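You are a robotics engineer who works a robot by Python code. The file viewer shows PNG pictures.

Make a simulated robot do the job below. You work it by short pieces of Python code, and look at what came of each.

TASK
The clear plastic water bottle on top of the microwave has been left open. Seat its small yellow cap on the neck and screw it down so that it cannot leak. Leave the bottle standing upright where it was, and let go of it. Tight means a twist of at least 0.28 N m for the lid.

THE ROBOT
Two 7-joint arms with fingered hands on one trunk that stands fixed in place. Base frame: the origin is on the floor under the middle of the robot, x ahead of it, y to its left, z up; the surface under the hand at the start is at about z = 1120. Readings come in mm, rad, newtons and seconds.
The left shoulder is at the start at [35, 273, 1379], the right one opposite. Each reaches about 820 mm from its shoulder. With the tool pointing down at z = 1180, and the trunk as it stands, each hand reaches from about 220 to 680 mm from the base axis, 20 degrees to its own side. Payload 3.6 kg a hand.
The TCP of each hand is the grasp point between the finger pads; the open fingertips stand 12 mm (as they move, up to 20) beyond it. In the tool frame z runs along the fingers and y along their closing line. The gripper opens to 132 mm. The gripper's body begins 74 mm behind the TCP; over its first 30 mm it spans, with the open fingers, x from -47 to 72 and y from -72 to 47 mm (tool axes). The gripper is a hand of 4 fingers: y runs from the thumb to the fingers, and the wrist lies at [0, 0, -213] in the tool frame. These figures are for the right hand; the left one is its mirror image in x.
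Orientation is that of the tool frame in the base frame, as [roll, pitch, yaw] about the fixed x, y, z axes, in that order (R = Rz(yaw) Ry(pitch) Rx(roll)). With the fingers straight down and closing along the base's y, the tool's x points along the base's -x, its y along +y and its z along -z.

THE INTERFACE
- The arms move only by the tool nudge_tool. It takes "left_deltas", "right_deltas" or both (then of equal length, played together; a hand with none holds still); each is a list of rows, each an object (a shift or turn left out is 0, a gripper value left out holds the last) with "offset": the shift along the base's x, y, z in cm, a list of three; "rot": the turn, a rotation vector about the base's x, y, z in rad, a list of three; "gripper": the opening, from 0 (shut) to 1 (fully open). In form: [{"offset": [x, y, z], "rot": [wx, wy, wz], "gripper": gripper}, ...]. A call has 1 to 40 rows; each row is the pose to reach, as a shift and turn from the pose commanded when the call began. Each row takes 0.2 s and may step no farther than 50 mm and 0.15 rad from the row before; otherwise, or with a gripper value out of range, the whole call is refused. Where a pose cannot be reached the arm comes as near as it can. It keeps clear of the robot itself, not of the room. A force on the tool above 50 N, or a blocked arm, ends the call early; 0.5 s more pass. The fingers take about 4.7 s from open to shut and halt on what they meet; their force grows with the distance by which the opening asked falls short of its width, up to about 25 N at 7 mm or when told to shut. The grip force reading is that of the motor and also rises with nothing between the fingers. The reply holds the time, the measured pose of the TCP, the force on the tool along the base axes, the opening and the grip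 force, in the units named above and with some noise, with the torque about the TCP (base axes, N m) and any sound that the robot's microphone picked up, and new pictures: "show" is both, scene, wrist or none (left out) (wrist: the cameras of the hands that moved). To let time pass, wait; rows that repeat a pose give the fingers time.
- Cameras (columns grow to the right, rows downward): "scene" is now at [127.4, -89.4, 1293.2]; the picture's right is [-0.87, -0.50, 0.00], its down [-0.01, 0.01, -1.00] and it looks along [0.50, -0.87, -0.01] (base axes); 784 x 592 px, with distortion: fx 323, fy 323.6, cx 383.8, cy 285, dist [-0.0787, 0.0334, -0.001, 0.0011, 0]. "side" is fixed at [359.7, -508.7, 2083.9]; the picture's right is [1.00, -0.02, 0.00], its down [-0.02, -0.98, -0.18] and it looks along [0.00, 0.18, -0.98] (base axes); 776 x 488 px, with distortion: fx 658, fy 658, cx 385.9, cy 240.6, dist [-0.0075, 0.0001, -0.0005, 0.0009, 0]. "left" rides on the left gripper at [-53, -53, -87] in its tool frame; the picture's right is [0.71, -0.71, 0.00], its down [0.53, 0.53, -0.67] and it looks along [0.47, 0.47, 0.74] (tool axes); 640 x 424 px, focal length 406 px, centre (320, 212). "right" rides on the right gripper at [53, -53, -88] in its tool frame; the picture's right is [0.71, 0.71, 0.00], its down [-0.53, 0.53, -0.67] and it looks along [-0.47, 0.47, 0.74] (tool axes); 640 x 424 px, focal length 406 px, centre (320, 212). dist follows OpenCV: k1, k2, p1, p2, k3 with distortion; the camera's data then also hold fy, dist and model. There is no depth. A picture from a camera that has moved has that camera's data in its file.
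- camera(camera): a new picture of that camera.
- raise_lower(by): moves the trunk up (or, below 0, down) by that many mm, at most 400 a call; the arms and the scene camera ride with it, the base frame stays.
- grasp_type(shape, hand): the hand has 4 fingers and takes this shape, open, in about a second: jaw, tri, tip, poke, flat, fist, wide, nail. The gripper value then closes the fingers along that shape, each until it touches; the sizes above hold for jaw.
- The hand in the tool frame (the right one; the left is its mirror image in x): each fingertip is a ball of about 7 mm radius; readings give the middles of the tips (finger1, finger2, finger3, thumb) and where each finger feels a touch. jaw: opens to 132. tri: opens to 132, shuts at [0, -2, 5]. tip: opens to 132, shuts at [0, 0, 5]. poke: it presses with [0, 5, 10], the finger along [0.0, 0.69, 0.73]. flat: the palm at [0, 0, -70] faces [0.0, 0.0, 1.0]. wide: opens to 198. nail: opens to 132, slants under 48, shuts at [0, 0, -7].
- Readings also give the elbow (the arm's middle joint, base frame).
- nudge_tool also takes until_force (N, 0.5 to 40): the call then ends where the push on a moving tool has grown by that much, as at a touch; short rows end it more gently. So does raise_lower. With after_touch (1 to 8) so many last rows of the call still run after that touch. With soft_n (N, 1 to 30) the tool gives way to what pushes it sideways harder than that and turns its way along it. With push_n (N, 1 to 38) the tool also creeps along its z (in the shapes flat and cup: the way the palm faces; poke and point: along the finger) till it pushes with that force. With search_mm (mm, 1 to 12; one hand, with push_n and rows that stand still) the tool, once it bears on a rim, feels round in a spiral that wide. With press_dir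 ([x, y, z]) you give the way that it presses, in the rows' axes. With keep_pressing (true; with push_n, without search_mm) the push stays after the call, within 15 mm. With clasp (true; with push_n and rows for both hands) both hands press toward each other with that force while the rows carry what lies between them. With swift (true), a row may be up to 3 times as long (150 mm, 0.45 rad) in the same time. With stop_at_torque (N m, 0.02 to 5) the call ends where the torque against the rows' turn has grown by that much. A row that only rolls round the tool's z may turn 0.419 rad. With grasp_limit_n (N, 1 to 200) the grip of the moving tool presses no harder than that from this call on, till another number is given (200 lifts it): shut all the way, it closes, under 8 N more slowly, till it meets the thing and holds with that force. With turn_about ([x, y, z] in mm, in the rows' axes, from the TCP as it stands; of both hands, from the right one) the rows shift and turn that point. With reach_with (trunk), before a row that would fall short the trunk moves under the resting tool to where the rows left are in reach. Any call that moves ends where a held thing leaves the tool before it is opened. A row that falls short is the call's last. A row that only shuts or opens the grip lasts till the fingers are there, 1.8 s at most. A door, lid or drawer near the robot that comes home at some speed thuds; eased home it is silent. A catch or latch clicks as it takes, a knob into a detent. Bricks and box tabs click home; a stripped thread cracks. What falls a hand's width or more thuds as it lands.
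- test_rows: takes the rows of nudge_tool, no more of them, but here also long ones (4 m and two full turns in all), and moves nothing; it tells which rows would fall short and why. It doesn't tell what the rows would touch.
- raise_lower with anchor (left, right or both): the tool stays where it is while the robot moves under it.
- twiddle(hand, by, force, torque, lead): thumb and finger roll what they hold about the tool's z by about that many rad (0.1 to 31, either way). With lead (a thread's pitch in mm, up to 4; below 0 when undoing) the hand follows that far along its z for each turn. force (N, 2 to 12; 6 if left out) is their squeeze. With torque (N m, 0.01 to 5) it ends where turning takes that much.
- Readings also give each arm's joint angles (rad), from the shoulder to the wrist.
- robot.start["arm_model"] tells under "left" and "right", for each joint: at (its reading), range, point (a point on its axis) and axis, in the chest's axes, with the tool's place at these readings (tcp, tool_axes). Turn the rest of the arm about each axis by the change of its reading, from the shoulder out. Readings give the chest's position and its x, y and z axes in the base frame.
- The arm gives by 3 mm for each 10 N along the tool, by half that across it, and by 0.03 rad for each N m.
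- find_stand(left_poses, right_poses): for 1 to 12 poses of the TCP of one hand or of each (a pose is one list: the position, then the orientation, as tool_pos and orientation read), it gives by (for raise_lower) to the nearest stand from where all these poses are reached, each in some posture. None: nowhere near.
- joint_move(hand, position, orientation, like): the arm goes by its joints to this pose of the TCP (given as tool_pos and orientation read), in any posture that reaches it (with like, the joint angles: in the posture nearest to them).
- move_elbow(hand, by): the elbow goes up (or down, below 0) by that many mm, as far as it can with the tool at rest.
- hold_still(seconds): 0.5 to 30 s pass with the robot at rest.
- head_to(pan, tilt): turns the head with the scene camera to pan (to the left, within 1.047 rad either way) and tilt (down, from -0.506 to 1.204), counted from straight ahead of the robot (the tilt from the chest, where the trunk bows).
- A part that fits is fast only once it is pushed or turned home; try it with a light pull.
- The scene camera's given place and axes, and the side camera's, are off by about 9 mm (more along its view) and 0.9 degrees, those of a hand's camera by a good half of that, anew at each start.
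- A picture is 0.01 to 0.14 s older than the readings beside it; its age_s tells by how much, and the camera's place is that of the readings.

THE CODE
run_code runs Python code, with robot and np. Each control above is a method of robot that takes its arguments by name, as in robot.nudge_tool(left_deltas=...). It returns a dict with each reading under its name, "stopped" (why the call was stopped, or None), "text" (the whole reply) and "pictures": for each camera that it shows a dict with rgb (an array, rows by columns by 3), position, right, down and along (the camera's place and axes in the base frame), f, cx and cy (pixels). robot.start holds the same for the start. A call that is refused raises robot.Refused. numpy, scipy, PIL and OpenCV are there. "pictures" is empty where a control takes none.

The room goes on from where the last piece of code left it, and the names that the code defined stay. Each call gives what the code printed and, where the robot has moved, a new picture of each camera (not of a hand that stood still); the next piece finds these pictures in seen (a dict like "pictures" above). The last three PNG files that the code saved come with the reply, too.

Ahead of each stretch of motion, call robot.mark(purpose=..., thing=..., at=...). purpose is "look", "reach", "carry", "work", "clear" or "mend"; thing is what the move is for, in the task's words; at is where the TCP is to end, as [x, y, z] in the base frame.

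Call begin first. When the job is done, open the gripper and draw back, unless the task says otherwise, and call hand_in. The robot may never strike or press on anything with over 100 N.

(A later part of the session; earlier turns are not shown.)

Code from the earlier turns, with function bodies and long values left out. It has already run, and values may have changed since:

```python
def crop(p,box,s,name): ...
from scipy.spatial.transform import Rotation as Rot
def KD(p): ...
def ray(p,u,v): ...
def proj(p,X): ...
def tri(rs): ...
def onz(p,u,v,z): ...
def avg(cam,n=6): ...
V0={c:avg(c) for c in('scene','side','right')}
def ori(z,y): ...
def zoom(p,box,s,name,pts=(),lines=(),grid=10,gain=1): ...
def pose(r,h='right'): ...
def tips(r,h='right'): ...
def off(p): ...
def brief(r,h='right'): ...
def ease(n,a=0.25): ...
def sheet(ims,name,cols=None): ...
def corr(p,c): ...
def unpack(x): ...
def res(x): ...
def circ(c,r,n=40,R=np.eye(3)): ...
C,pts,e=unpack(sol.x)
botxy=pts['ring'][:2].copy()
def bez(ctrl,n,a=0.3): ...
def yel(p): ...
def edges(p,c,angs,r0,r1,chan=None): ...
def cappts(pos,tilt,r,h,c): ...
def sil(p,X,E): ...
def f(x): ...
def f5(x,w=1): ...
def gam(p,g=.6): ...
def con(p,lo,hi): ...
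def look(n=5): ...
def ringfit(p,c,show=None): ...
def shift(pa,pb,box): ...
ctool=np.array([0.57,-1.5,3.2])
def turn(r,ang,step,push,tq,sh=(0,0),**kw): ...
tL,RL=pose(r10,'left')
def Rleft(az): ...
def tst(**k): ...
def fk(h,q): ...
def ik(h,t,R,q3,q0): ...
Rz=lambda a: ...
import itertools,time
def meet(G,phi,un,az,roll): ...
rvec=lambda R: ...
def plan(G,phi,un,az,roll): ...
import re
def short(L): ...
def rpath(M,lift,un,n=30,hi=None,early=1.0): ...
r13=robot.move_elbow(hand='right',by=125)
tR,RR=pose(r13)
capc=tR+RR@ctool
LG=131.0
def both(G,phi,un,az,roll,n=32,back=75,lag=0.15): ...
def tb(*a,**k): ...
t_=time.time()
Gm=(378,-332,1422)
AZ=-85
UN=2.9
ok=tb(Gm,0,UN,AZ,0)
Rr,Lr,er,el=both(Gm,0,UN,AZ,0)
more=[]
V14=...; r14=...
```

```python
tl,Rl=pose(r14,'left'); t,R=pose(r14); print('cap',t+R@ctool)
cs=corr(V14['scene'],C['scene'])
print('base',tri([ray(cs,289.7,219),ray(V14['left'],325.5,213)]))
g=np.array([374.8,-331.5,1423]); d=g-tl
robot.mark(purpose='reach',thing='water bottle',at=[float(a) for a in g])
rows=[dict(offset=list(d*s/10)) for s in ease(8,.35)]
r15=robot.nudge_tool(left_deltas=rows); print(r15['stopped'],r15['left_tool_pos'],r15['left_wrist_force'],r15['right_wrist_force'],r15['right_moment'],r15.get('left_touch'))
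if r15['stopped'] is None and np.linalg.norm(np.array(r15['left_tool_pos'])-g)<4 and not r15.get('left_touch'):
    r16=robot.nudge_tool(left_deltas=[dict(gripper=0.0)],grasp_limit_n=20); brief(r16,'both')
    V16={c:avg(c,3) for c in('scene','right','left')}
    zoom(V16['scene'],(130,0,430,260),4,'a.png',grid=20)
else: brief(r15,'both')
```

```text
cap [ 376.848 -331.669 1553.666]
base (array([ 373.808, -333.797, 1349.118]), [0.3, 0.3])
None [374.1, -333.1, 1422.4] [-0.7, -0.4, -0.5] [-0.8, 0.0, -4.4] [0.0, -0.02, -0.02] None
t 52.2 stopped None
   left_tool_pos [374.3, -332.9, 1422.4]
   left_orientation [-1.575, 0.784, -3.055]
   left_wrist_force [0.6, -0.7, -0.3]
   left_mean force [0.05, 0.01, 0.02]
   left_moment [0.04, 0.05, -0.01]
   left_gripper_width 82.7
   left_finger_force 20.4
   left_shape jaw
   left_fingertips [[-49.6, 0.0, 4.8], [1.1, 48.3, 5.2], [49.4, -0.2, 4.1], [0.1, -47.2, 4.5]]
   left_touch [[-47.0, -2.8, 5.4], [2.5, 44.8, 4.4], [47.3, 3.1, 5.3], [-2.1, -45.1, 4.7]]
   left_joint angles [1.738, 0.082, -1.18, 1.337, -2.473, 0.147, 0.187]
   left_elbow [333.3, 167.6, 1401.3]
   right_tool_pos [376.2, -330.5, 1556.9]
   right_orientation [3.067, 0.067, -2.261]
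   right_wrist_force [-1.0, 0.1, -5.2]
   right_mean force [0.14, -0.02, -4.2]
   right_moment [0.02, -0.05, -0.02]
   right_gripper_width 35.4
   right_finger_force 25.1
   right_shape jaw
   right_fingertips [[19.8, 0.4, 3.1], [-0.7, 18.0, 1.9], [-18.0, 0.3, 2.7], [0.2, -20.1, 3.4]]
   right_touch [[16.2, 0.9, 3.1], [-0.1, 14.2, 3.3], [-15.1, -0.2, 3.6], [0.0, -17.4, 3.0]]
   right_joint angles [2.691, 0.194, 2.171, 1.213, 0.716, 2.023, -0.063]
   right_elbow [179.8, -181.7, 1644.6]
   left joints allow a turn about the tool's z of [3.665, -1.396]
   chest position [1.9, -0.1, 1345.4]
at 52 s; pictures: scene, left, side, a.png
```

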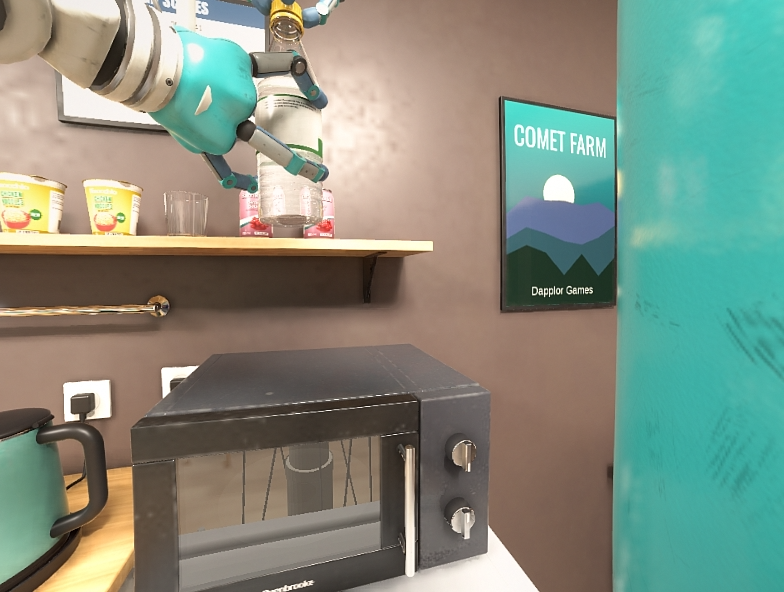

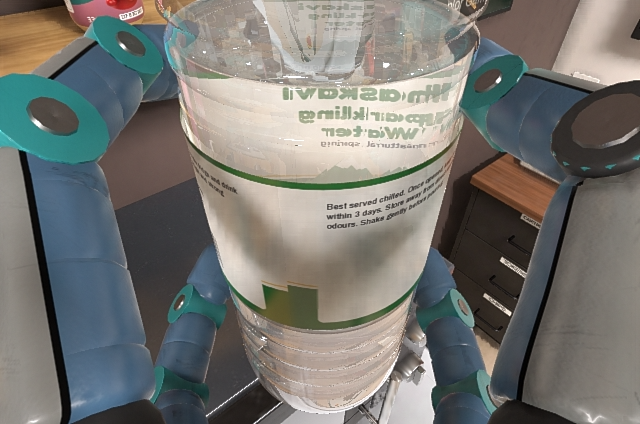

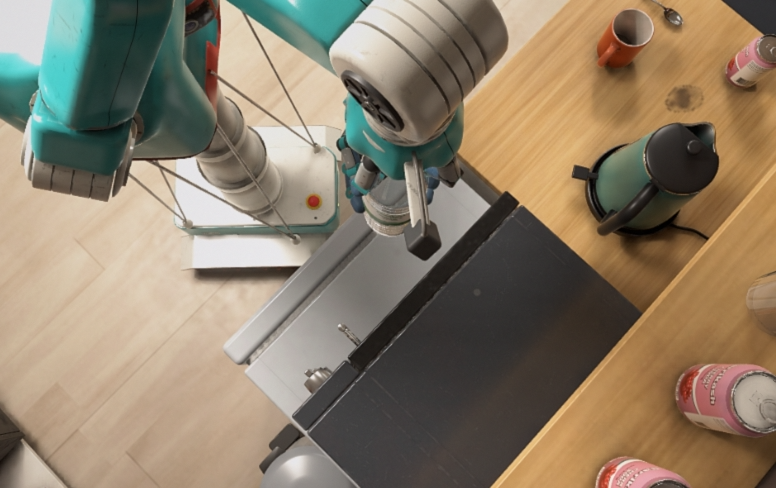

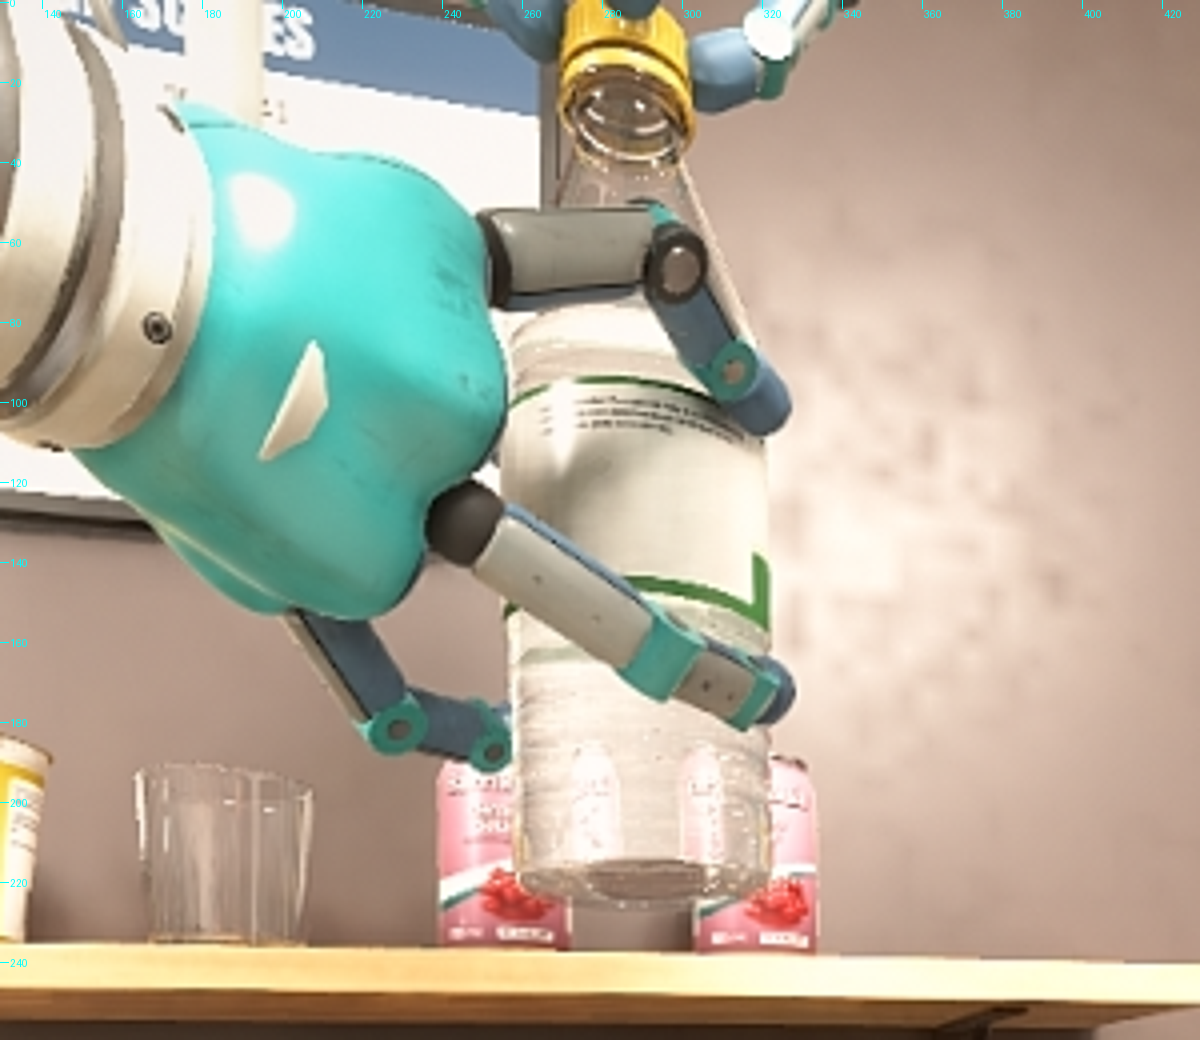

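```python
t,R=pose(r16)
robot.mark(purpose='work',thing='yellow cap',at=[376,-331,1553])
rows=[dict(offset=[0,0,-(3.0*min(1,k/4)+0.5*0.055*k)/10],rot=[0,0,-0.055*k]) for k in range(1,21)]
r17=robot.nudge_tool(right_deltas=rows,turn_about=[float(a) for a in R@ctool],stop_at_torque=0.37); brief(r17,'both')
V17={c:avg(c,3) for c in('scene','right','left')}
sheet([zoom(gam(V['right']),(255,115,400,285),5,'a.png',grid=10) for V in(V16,V17)],'a.png')
sheet([zoom(V['left'],(150,50,490,400),2,'b.png',grid=20) for V in(V16,V17)],'b.png')
```

```text
t 55.5 stopped stopped in row 8 (right hand): the torque grew by the amount asked; the commanded pose is now the measured one
   left_tool_pos [374.3, -332.8, 1421.9]
   left_orientation [-1.581, 0.781, -3.076]
   left_wrist_force [1.4, -0.2, 0.3]
   left_moment [0.07, 0.04, -0.29]
   left_gripper_width 82.5
   left_finger_force 20.1
   left_shape jaw
   left_fingertips [[-49.6, 0.0, 4.8], [1.1, 48.3, 5.2], [49.4, -0.2, 4.1], [0.1, -47.2, 4.5]]
   left_touch [[-47.6, -3.5, 5.7], [2.3, 44.9, 4.8], [47.6, 3.6, 4.9], [-2.3, -45.9, 5.1]]
   left_joint angles [1.766, 0.094, -1.213, 1.325, -2.44, 0.103, 0.197]
   left_elbow [333.1, 169.4, 1406.9]
   right_tool_pos [377.7, -331.2, 1555.4]
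   right_orientation [3.075, 0.065, -2.607]
   right_wrist_force [-0.2, 0.8, -3.1]
   right_moment [0.01, 0.03, 0.28]
   right_gripper_width 35.4
   right_finger_force 25.1
   right_shape jaw
   right_fingertips [[19.8, 0.4, 3.1], [-0.7, 18.0, 1.9], [-18.3, 0.5, 1.5], [0.2, -20.1, 3.4]]
   right_touch [[17.4, 0.7, 3.2], [0.3, 14.1, 3.1], [-15.0, 1.1, 1.8], [0.7, -17.3, 3.0]]
   right_joint angles [2.669, 0.155, 2.094, 1.244, 0.775, 2.021, 0.236]
   right_elbow [184.1, -171.0, 1637.6]
   right joints allow a turn about the tool's z of [2.618, -3.491]
   chest position [2.0, -0.6, 1345.8]
   stopped in row 8 (right hand) the torque grew by the amount asked; the commanded pose is now the measured one
at 55 s; pictures: scene, right, side, a.png, b.png
```

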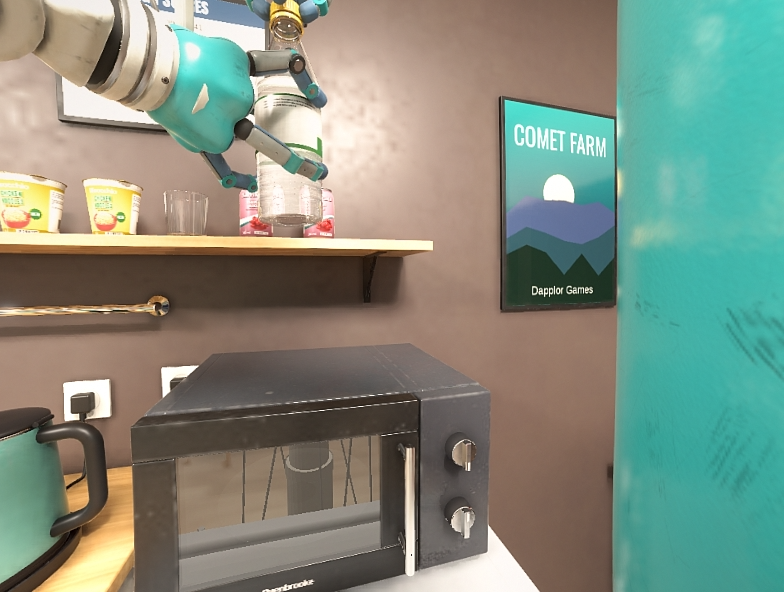

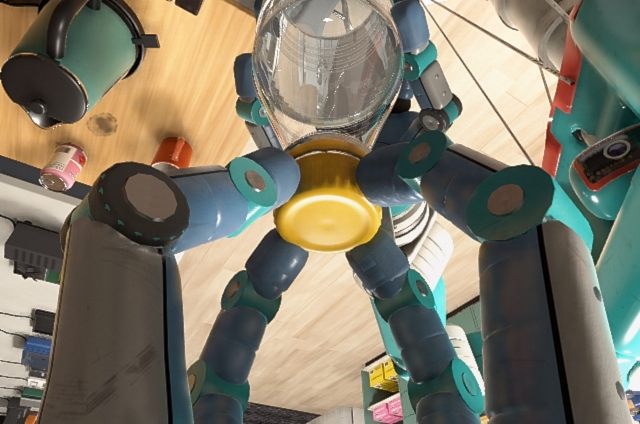

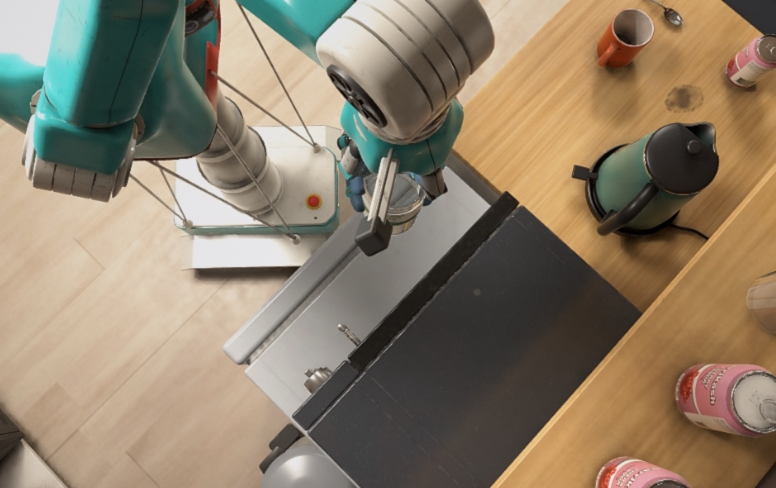

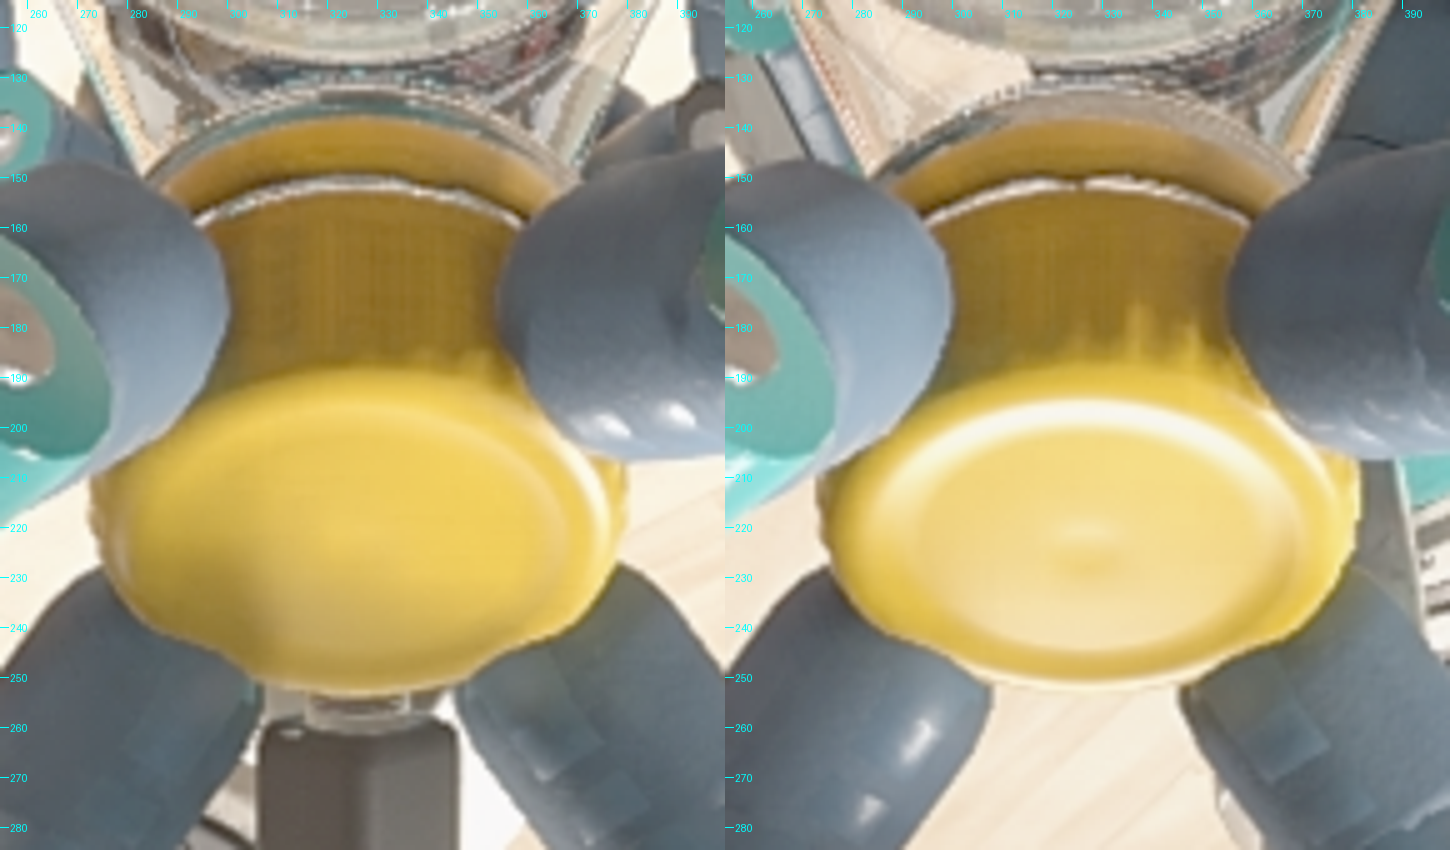

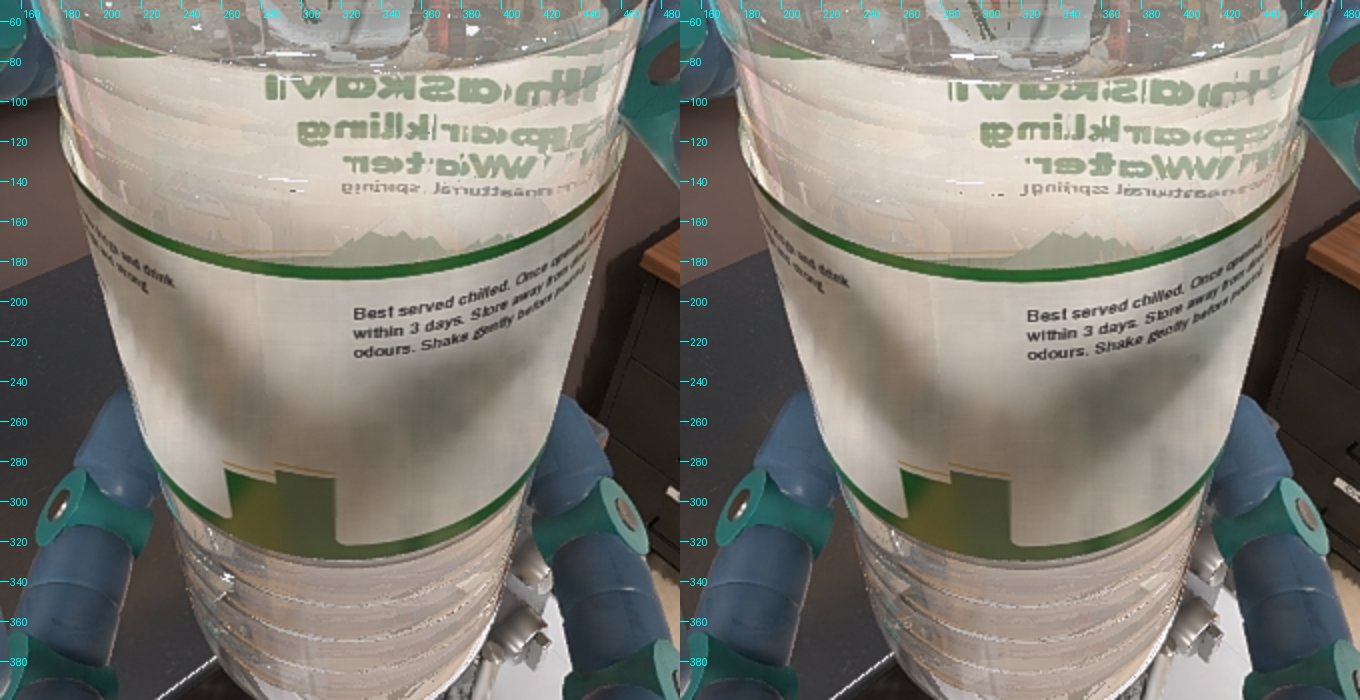

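```python
t,R=pose(r17)
rows=[dict(offset=[0,0,-0.15*min(1,k/3)],rot=[0,0,-0.02*k]) for k in range(1,7)]
r18=robot.nudge_tool(right_deltas=rows,turn_about=[float(a) for a in R@ctool],stop_at_torque=0.2); brief(r18,'both')
V18={c:avg(c,3) for c in('scene','right','left')}
sheet([zoom(gam(V['right']),(255,115,400,285),5,'a.png',grid=10) for V in(V17,V18)],'a.png')
sheet([zoom(V['scene'],(255,0,325,60),10,'b.png',grid=10) for V in(V16,V18)],'b.png')
print(shift(V17['left'],V18['left'],(320,195,380,232)))
```

```text
t 58.0 stopped None
   left_tool_pos [374.2, -332.7, 1421.6]
   left_orientation [-1.582, 0.782, -3.081]
   left_wrist_force [-0.7, 0.7, 0.6]
   left_moment [0.05, 0.03, -0.45]
   left_gripper_width 82.5
   left_finger_force 19.9
   left_shape jaw
   left_fingertips [[-49.6, 0.0, 4.8], [1.1, 48.3, 5.2], [49.4, -0.2, 4.1], [0.1, -47.2, 4.5]]
   left_touch [[-46.8, -2.7, 5.2], [1.9, 45.2, 4.9], [47.9, 2.9, 5.7], [-2.5, -45.4, 4.9]]
   left_joint angles [1.766, 0.096, -1.218, 1.325, -2.438, 0.096, 0.197]
   left_elbow [333.1, 169.4, 1406.9]
   right_tool_pos [378.3, -330.5, 1554.0]
   right_orientation [3.081, 0.062, -2.722]
   right_wrist_force [-0.7, -0.1, -0.4]
   right_moment [-0.06, 0.0, 0.41]
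   right_gripper_width 35.4
   right_finger_force 25.0
   right_shape jaw
   right_fingertips [[19.8, 0.4, 3.1], [-0.7, 18.0, 1.9], [-18.3, 0.5, 1.5], [0.2, -20.1, 3.4]]
   right_touch [[17.1, 0.2, 3.3], [1.2, 14.9, 1.7], [-14.3, -0.1, 2.4], [0.7, -16.9, 3.1]]
   right_joint angles [2.681, 0.15, 2.108, 1.262, 0.766, 1.997, 0.356]
   right_elbow [177.5, -169.0, 1638.2]
   right joints allow a turn about the tool's z of [2.618, -3.665]
   chest position [1.8, -0.4, 1346.1]
[-1.439  0.609]
at 58 s; pictures: scene, right, side, a.png, b.png
```

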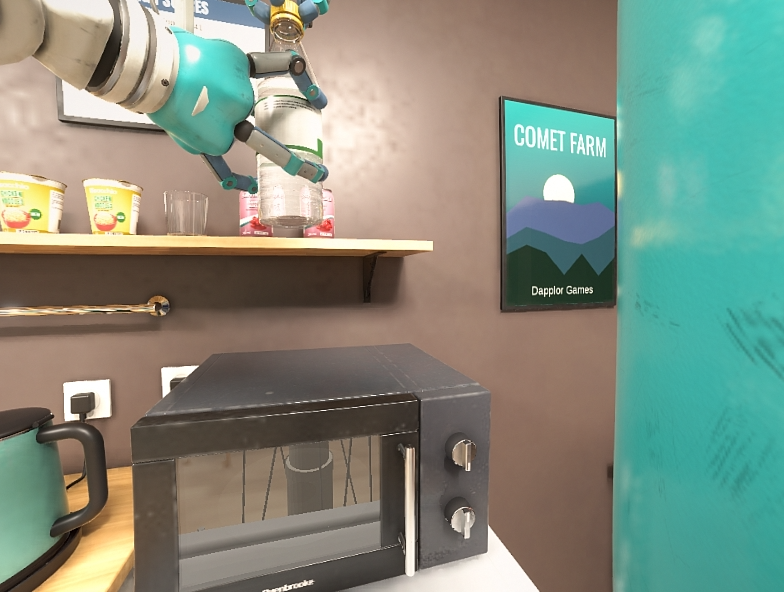

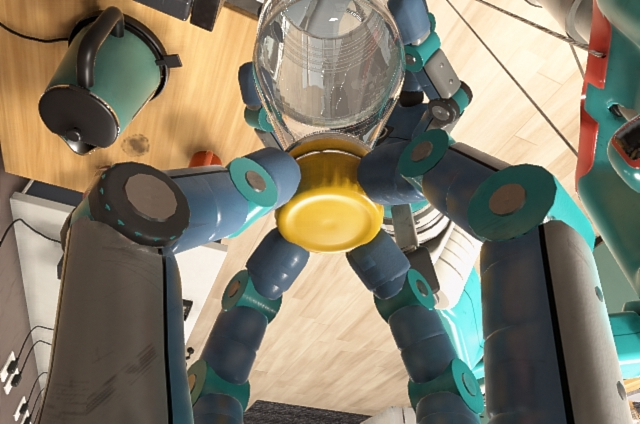

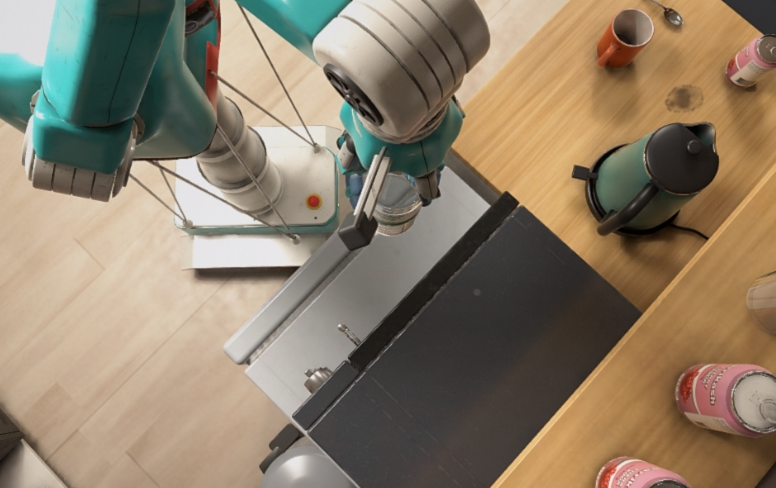

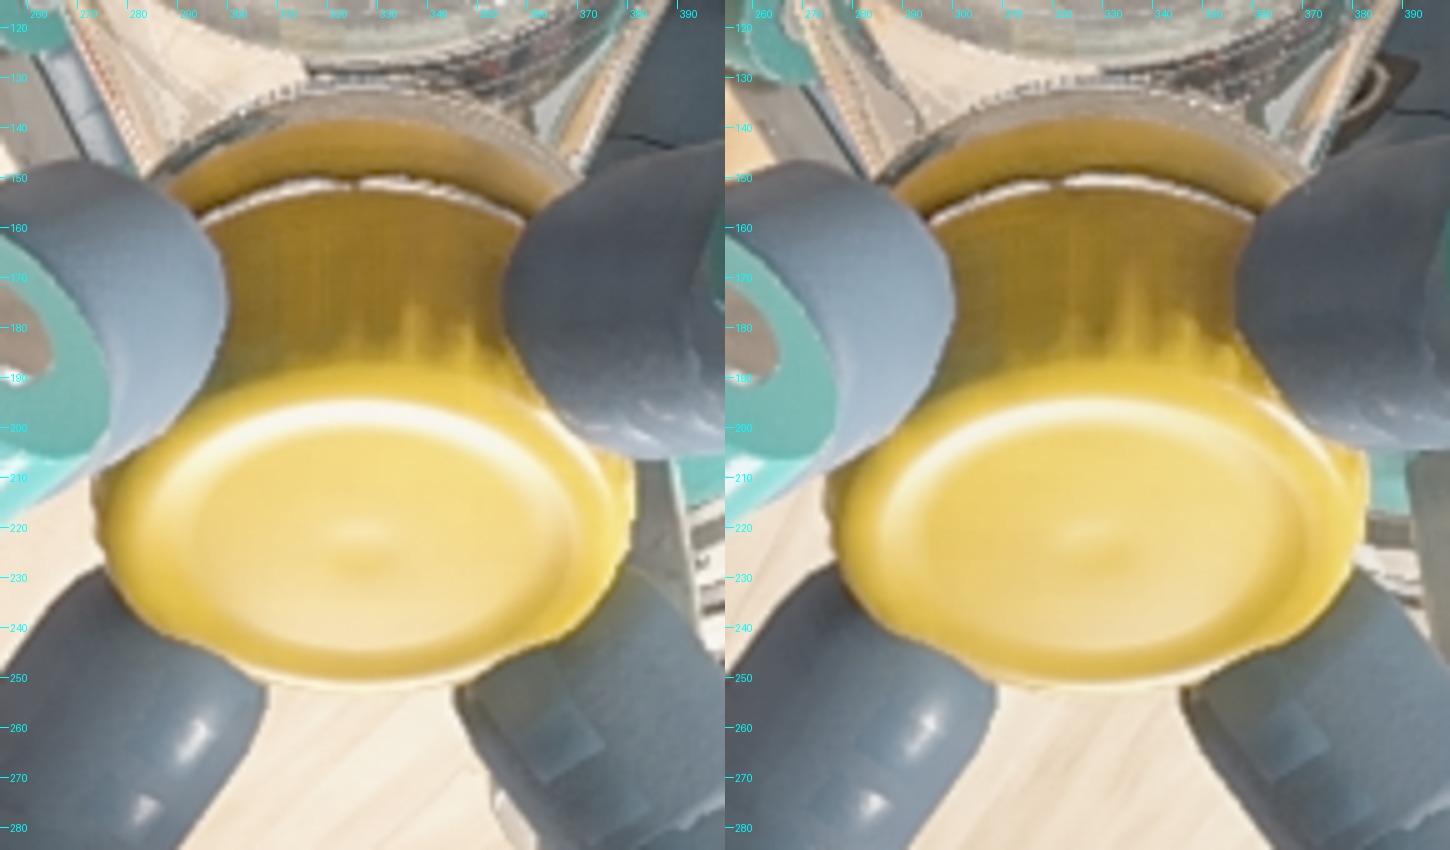

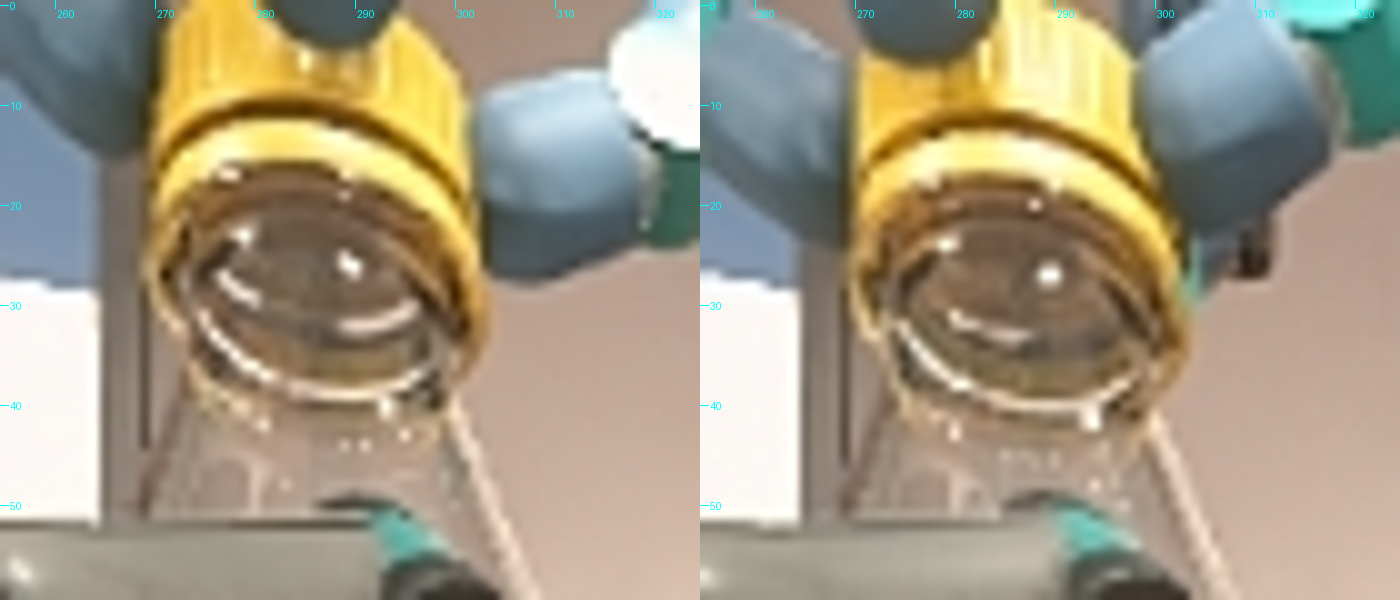

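```python
t,R=pose(r18)
robot.mark(purpose='carry',thing='water bottle',at=[378,-330.5,1557])
rows=[dict(offset=[0,0,0.28*k/3],rot=[0,0,0.06*k/3]) for k in range(1,4)]
r19=robot.nudge_tool(right_deltas=rows,turn_about=[float(a) for a in R@ctool])
for k in('stopped','right_wrist_force','right_moment','right_touch','right_finger_force','left_wrist_force','left_moment'): print(k,r19[k])
if r19['stopped'] is None and all(x is not None for x in r19['right_touch']) and r19['right_wrist_force'][2]<-2.8:
    tl,Rl=pose(r19,'left')
    robot.mark(purpose='clear',thing='water bottle',at=[float(a) for a in tl-Rl[:,2]*130])
    rows=[dict(gripper=g_) for g_ in(0.62,0.66,0.70,0.74,0.78,0.82)]+[dict(offset=list(-Rl[:,2]*13*s),gripper=float(min(1,.86+.04*i))) for i,s in enumerate(ease(9,.4))]
    print(short(tst(left_deltas=rows)))
    r20=robot.nudge_tool(left_deltas=rows); brief(r20,'both')
    V20={c:avg(c,3) for c in('scene','right','left')}
    zoom(V20['scene'],(200,0,380,260),4,'a.png',grid=20)
    sheet([zoom(gam(V['right']),(255,115,400,285),5,'b.png',grid=10) for V in(V14,V20)],'b.png')
```

```text
stopped None
right_wrist_force [-1.3, 1.1, -4.7]
right_moment [-0.03, 0.0, 0.24]
right_touch [[16.8, -0.3, 3.4], [0.9, 15.1, 1.6], [-13.7, -0.5, 1.6], [1.3, -17.0, 2.9]]
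right_finger_force 24.8
left_wrist_force [0.7, -0.1, 1.7]
left_moment [0.04, 0.04, -0.25]
['every row is in reach']
t 63.4 stopped None
   left_tool_pos [365.0, -201.6, 1423.7]
   left_orientation [-1.579, 0.782, -3.067]
   left_wrist_force [-0.6, 0.1, 0.4]
   left_moment [-0.01, 0.0, 0.01]
   left_gripper_width 131.4
   left_finger_force 0.1
   left_shape jaw
   left_fingertips [[-72.7, -0.3, 5.9], [0.1, 73.5, 4.7], [73.8, -0.4, 5.7], [0.3, -72.9, 4.9]]
   left_joint angles [1.574, 0.468, -1.126, 1.843, -2.473, 0.246, 0.197]
   left_elbow [351.2, 298.1, 1387.3]
   right_tool_pos [378.0, -330.2, 1557.5]
   right_orientation [3.076, 0.066, -2.682]
   right_wrist_force [-0.4, 0.8, -4.4]
   right_moment [0.0, -0.04, 0.01]
   right_gripper_width 35.6
   right_finger_force 25.3
   right_shape jaw
   right_fingertips [[19.8, 0.4, 3.1], [-0.7, 18.0, 1.9], [-17.9, -0.4, 3.0], [0.2, -20.1, 3.4]]
   right_touch [[17.5, 0.5, 1.7], [0.2, 14.4, 2.6], [-14.9, 0.6, 3.0], [0.3, -17.1, 2.8]]
   right_joint angles [2.684, 0.161, 2.115, 1.244, 0.763, 2.005, 0.326]
   right_elbow [183.3, -173.7, 1639.9]
   left joints allow a turn about the tool's z of [3.665, -3.316]
   chest position [2.0, -0.3, 1345.5]
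at 63 s; pictures: scene, left, side, a.png, b.png
```

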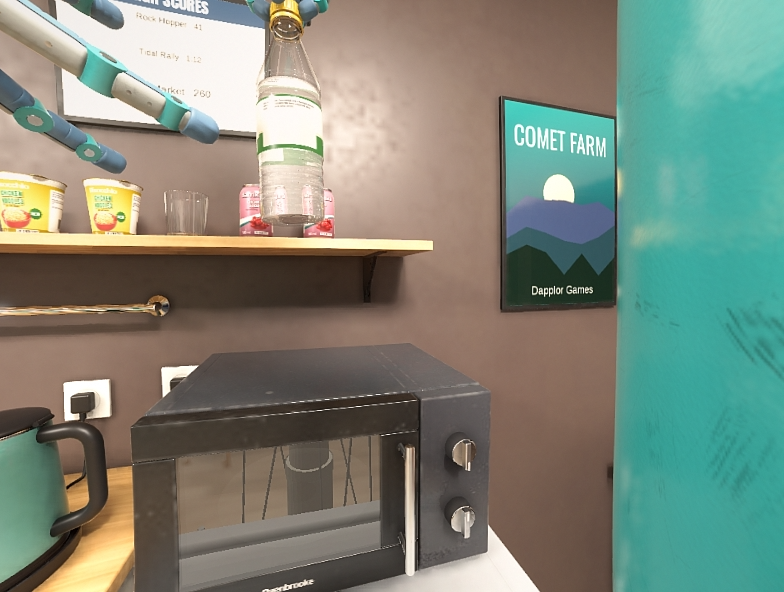

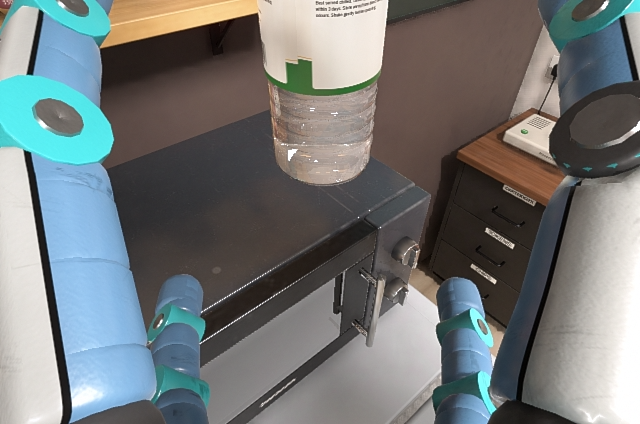

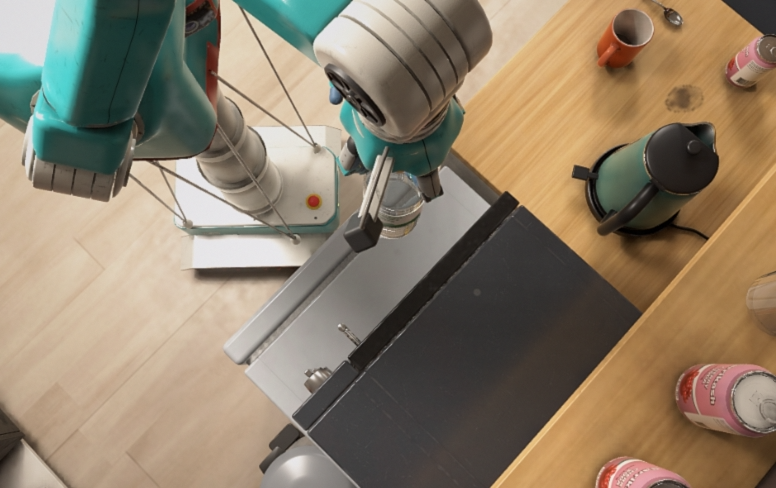

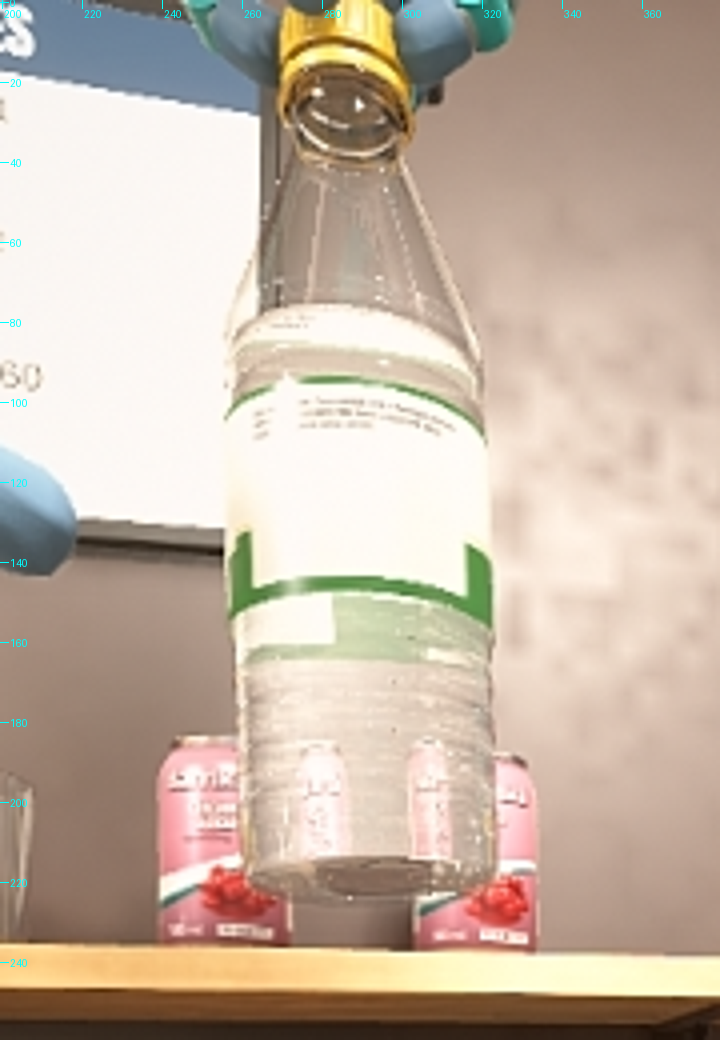

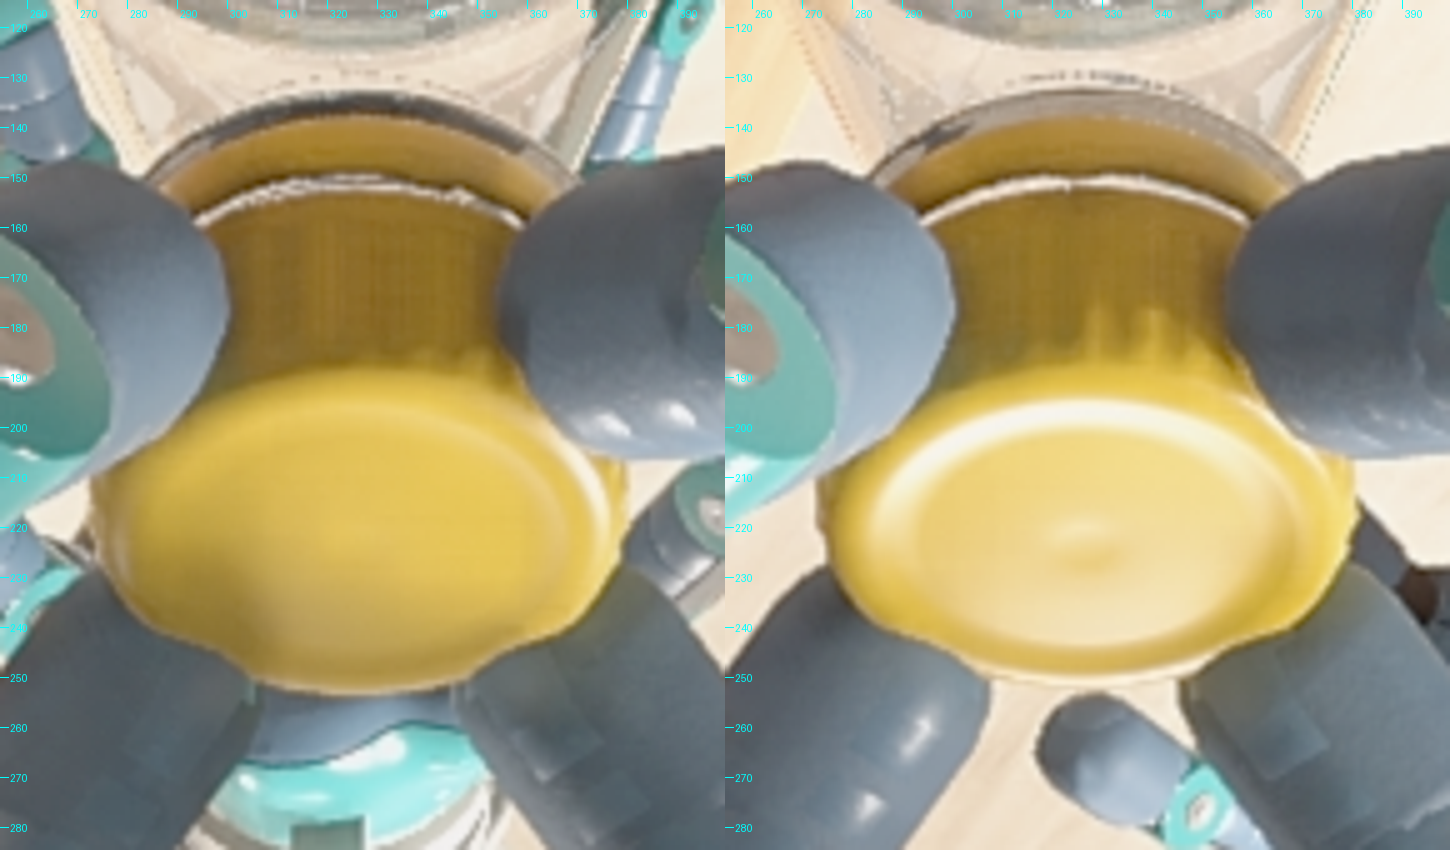

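```python
t,R=pose(r20); tl,Rl=pose(r20,'left'); cc=t+R@ctool
cs=corr(V20['scene'],C['scene'])
b,er=tri([ray(cs,291.5,218),ray(V20['left'],322,148)]); print('base',b,er,'cap',cc)
axb=cc-b; axb/=np.linalg.norm(axb); fix=np.cross(axb,[0,0,1]); print('tilt deg',np.degrees(fix))
if np.linalg.norm(fix)>0.04: fix*=0.04/np.linalg.norm(fix)
goal=np.r_[botxy,1336.4-3.3+2+9]; g=goal-cc
n=28
path,s=bez([[0,0,0],np.r_[g[:2]*.5,0],np.r_[g[:2]*.95,g[2]*.3],np.r_[g[:2],g[2]*.7],g],n,.3)
Rr=[dict(offset=list(p/10),rot=rvec(Rz(-1.85*k)@Rot.from_rotvec(fix*k).as_matrix())) for p,k in zip(path,s)]
sl=np.r_[ease(14,.35),np.ones(n-14)]
Lr=[dict(offset=[3*k,15*k,-2*k]) for k in sl]
res_=short(tst(right_deltas=Rr,left_deltas=Lr)); print(res_)
if res_==['every row is in reach']:
    robot.mark(purpose='carry',thing='water bottle',at=[429,-496,1338])
    r21=robot.nudge_tool(right_deltas=Rr,left_deltas=Lr); brief(r21,'both')
    V21={c:avg(c,3) for c in('scene','right')}
    sheet([zoom(V['scene'],(300,205,390,400),5,'a.png') for V in(V0,V21)],'a.png')
```

```text
base [ 375.979 -339.577 1350.625] [0.8, 0.8] cap [ 378.256 -331.509 1554.178]
tilt deg [ 2.269 -0.64   0.   ]
['every row is in reach']
t 69.8 stopped None
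   left_tool_pos [395.4, -51.9, 1403.2]
   left_orientation [-1.579, 0.782, -3.067]
   left_wrist_force [-0.7, 0.2, -0.6]
   left_moment [-0.01, 0.01, 0.01]
   left_gripper_width 131.4
   left_finger_force 0.1
   left_shape jaw
   left_fingertips [[-72.7, -0.3, 5.9], [0.1, 73.5, 4.7], [73.8, -0.4, 5.7], [0.3, -72.9, 4.9]]
   left_joint angles [1.559, 0.972, -1.306, 2.066, -2.34, -0.099, 0.148]
   left_elbow [300.6, 440.2, 1422.2]
   right_tool_pos [429.7, -493.5, 1346.4]
   right_orientation [3.051, 0.097, 1.756]
   right_wrist_force [-0.2, -0.3, -3.9]
   right_moment [-0.03, 0.01, -0.01]
   right_gripper_width 34.8
   right_finger_force 25.0
   right_shape jaw
   right_fingertips [[19.8, 0.4, 3.1], [-0.7, 18.0, 1.9], [-17.9, -0.4, 3.0], [0.2, -20.1, 3.4]]
   right_touch [[16.5, 0.5, 1.2], [0.5, 14.3, 3.4], [-14.3, -0.1, 2.7], [-0.2, -16.8, 3.0]]
   right_joint angles [2.265, 0.208, 2.058, 1.604, 1.03, 1.408, 1.716]
   right_elbow [285.5, -213.1, 1555.7]
   left joints allow a turn about the tool's z of [3.665, -3.316]
   right joints allow a turn about the tool's z of [0.0, -5.061]
   chest position [2.5, -0.4, 1345.5]
at 70 s; pictures: scene, right, left, side, a.png
```

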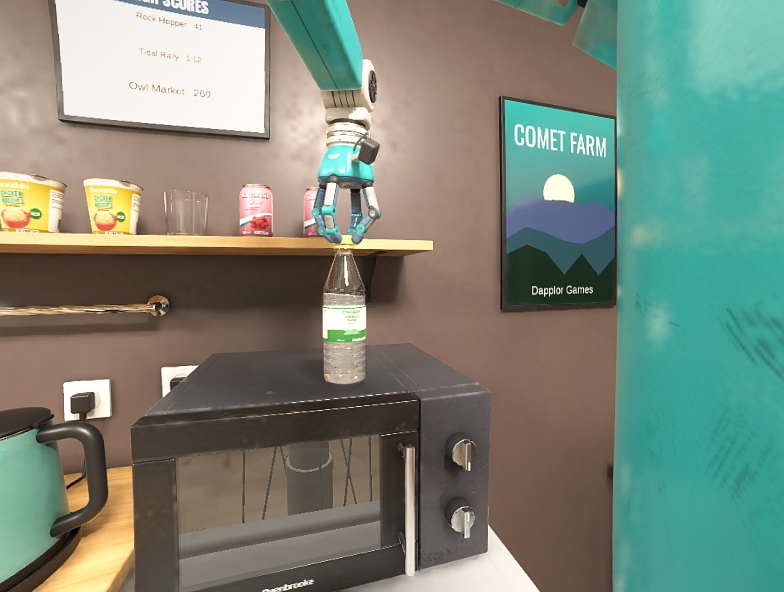

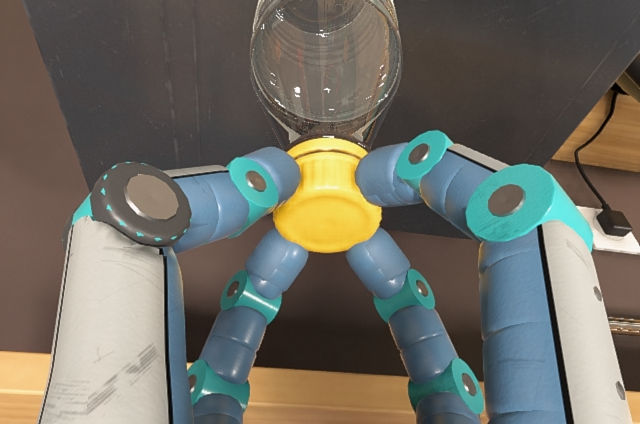

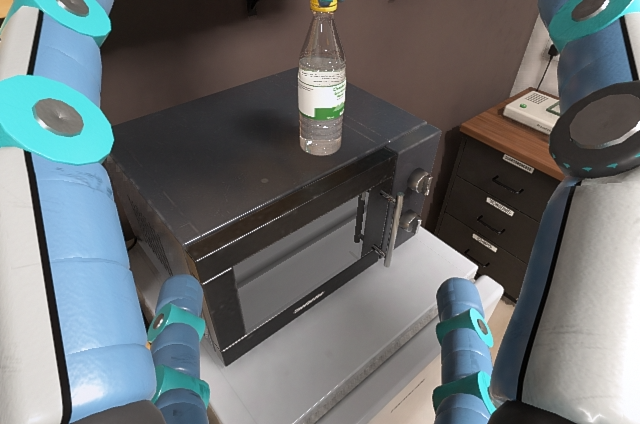

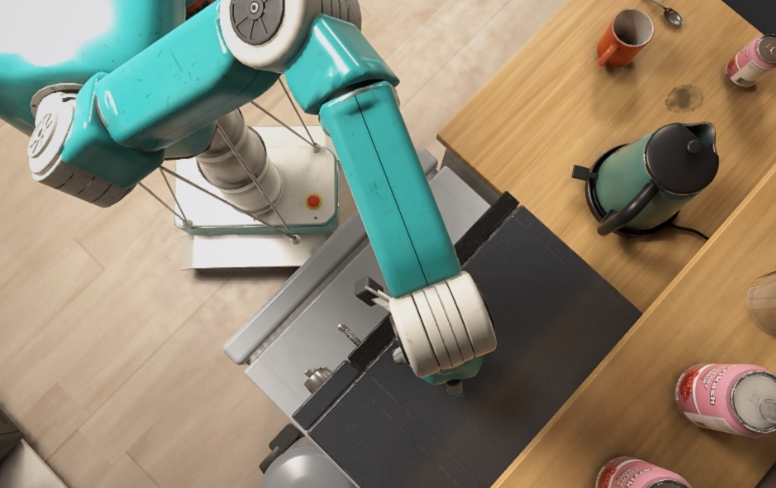

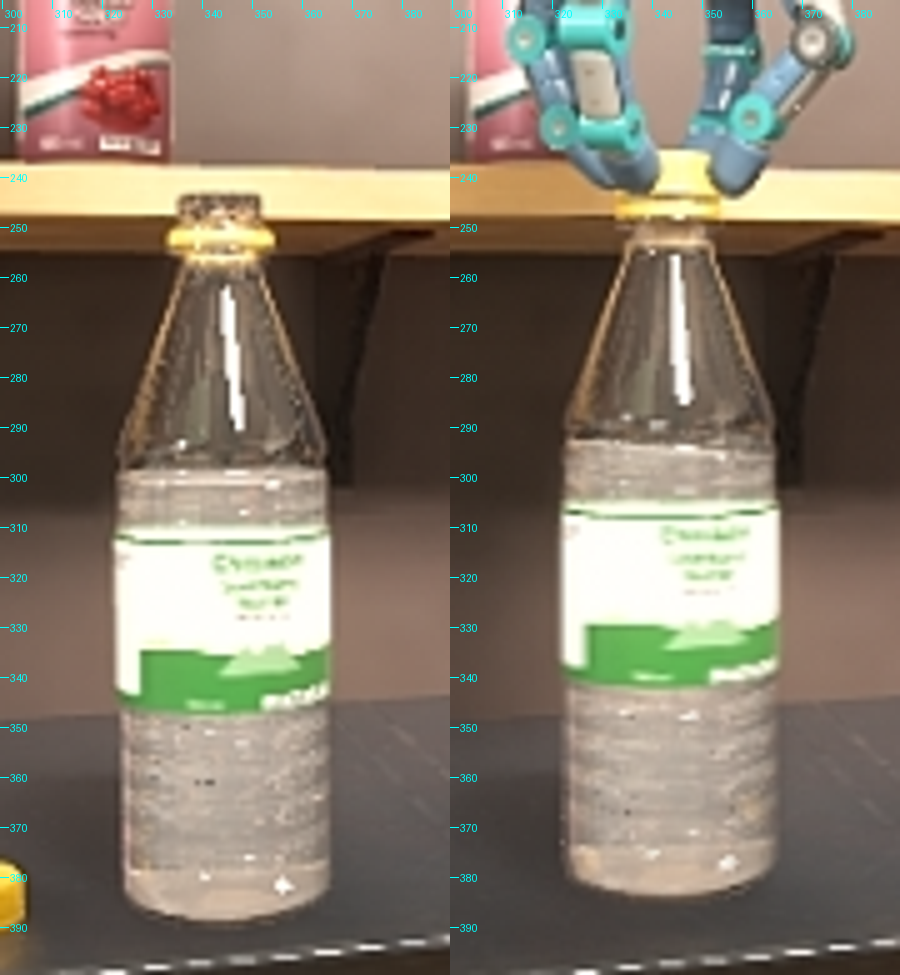

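```python
rows=[dict(offset=[-0.05*min(1,z/5),-0.1*min(1,z/5),-z/10]) for z in np.arange(1.5,17,1.5)]
print(short(tst(right_deltas=rows)))
r22=robot.nudge_tool(right_deltas=rows,until_force=4.5); brief(r22)
V22={c:avg(c,3) for c in('scene','left')}
sheet([zoom(V['scene'],(300,205,390,400),5,'a.png') for V in(V0,V22)]+[zoom(V22['left'],(280,0,365,180),5,'a.png')],'a.png')
```

```text
['every row is in reach']
t 72.2 stopped stopped in row 9 (right hand): the force on the tool changed by as much as was asked; the commanded pose now lies on the row's line, as far along as the tool got
   right_tool_pos [427.4, -496.1, 1338.6]
   right_orientation [3.051, 0.097, 1.756]
   right_wrist_force [-0.4, 0.5, -3.8]
   right_moment [-0.03, -0.06, 0.02]
   right_gripper_width 34.8
   right_finger_force 24.9
   right_shape jaw
   right_fingertips [[19.8, 0.4, 3.1], [-0.7, 18.0, 1.9], [-17.9, -0.4, 3.0], [0.2, -20.1, 3.4]]
   right_touch [[16.1, -0.4, 2.2], [-0.6, 14.8, 3.0], [-15.2, -0.3, 2.1], [-0.1, -17.1, 2.9]]
   right_joint angles [2.253, 0.206, 2.063, 1.621, 1.044, 1.395, 1.7]
   right_elbow [286.8, -214.9, 1555.8]
   right joints allow a turn about the tool's z of [0.0, -5.061]
   chest position [2.1, -0.2, 1345.5]
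   stopped in row 9 (right hand) the force on the tool changed by as much as was asked; the commanded pose now lies on the row's line, as far along as the tool got
at 72 s; pictures: scene, right, side, a.png
```

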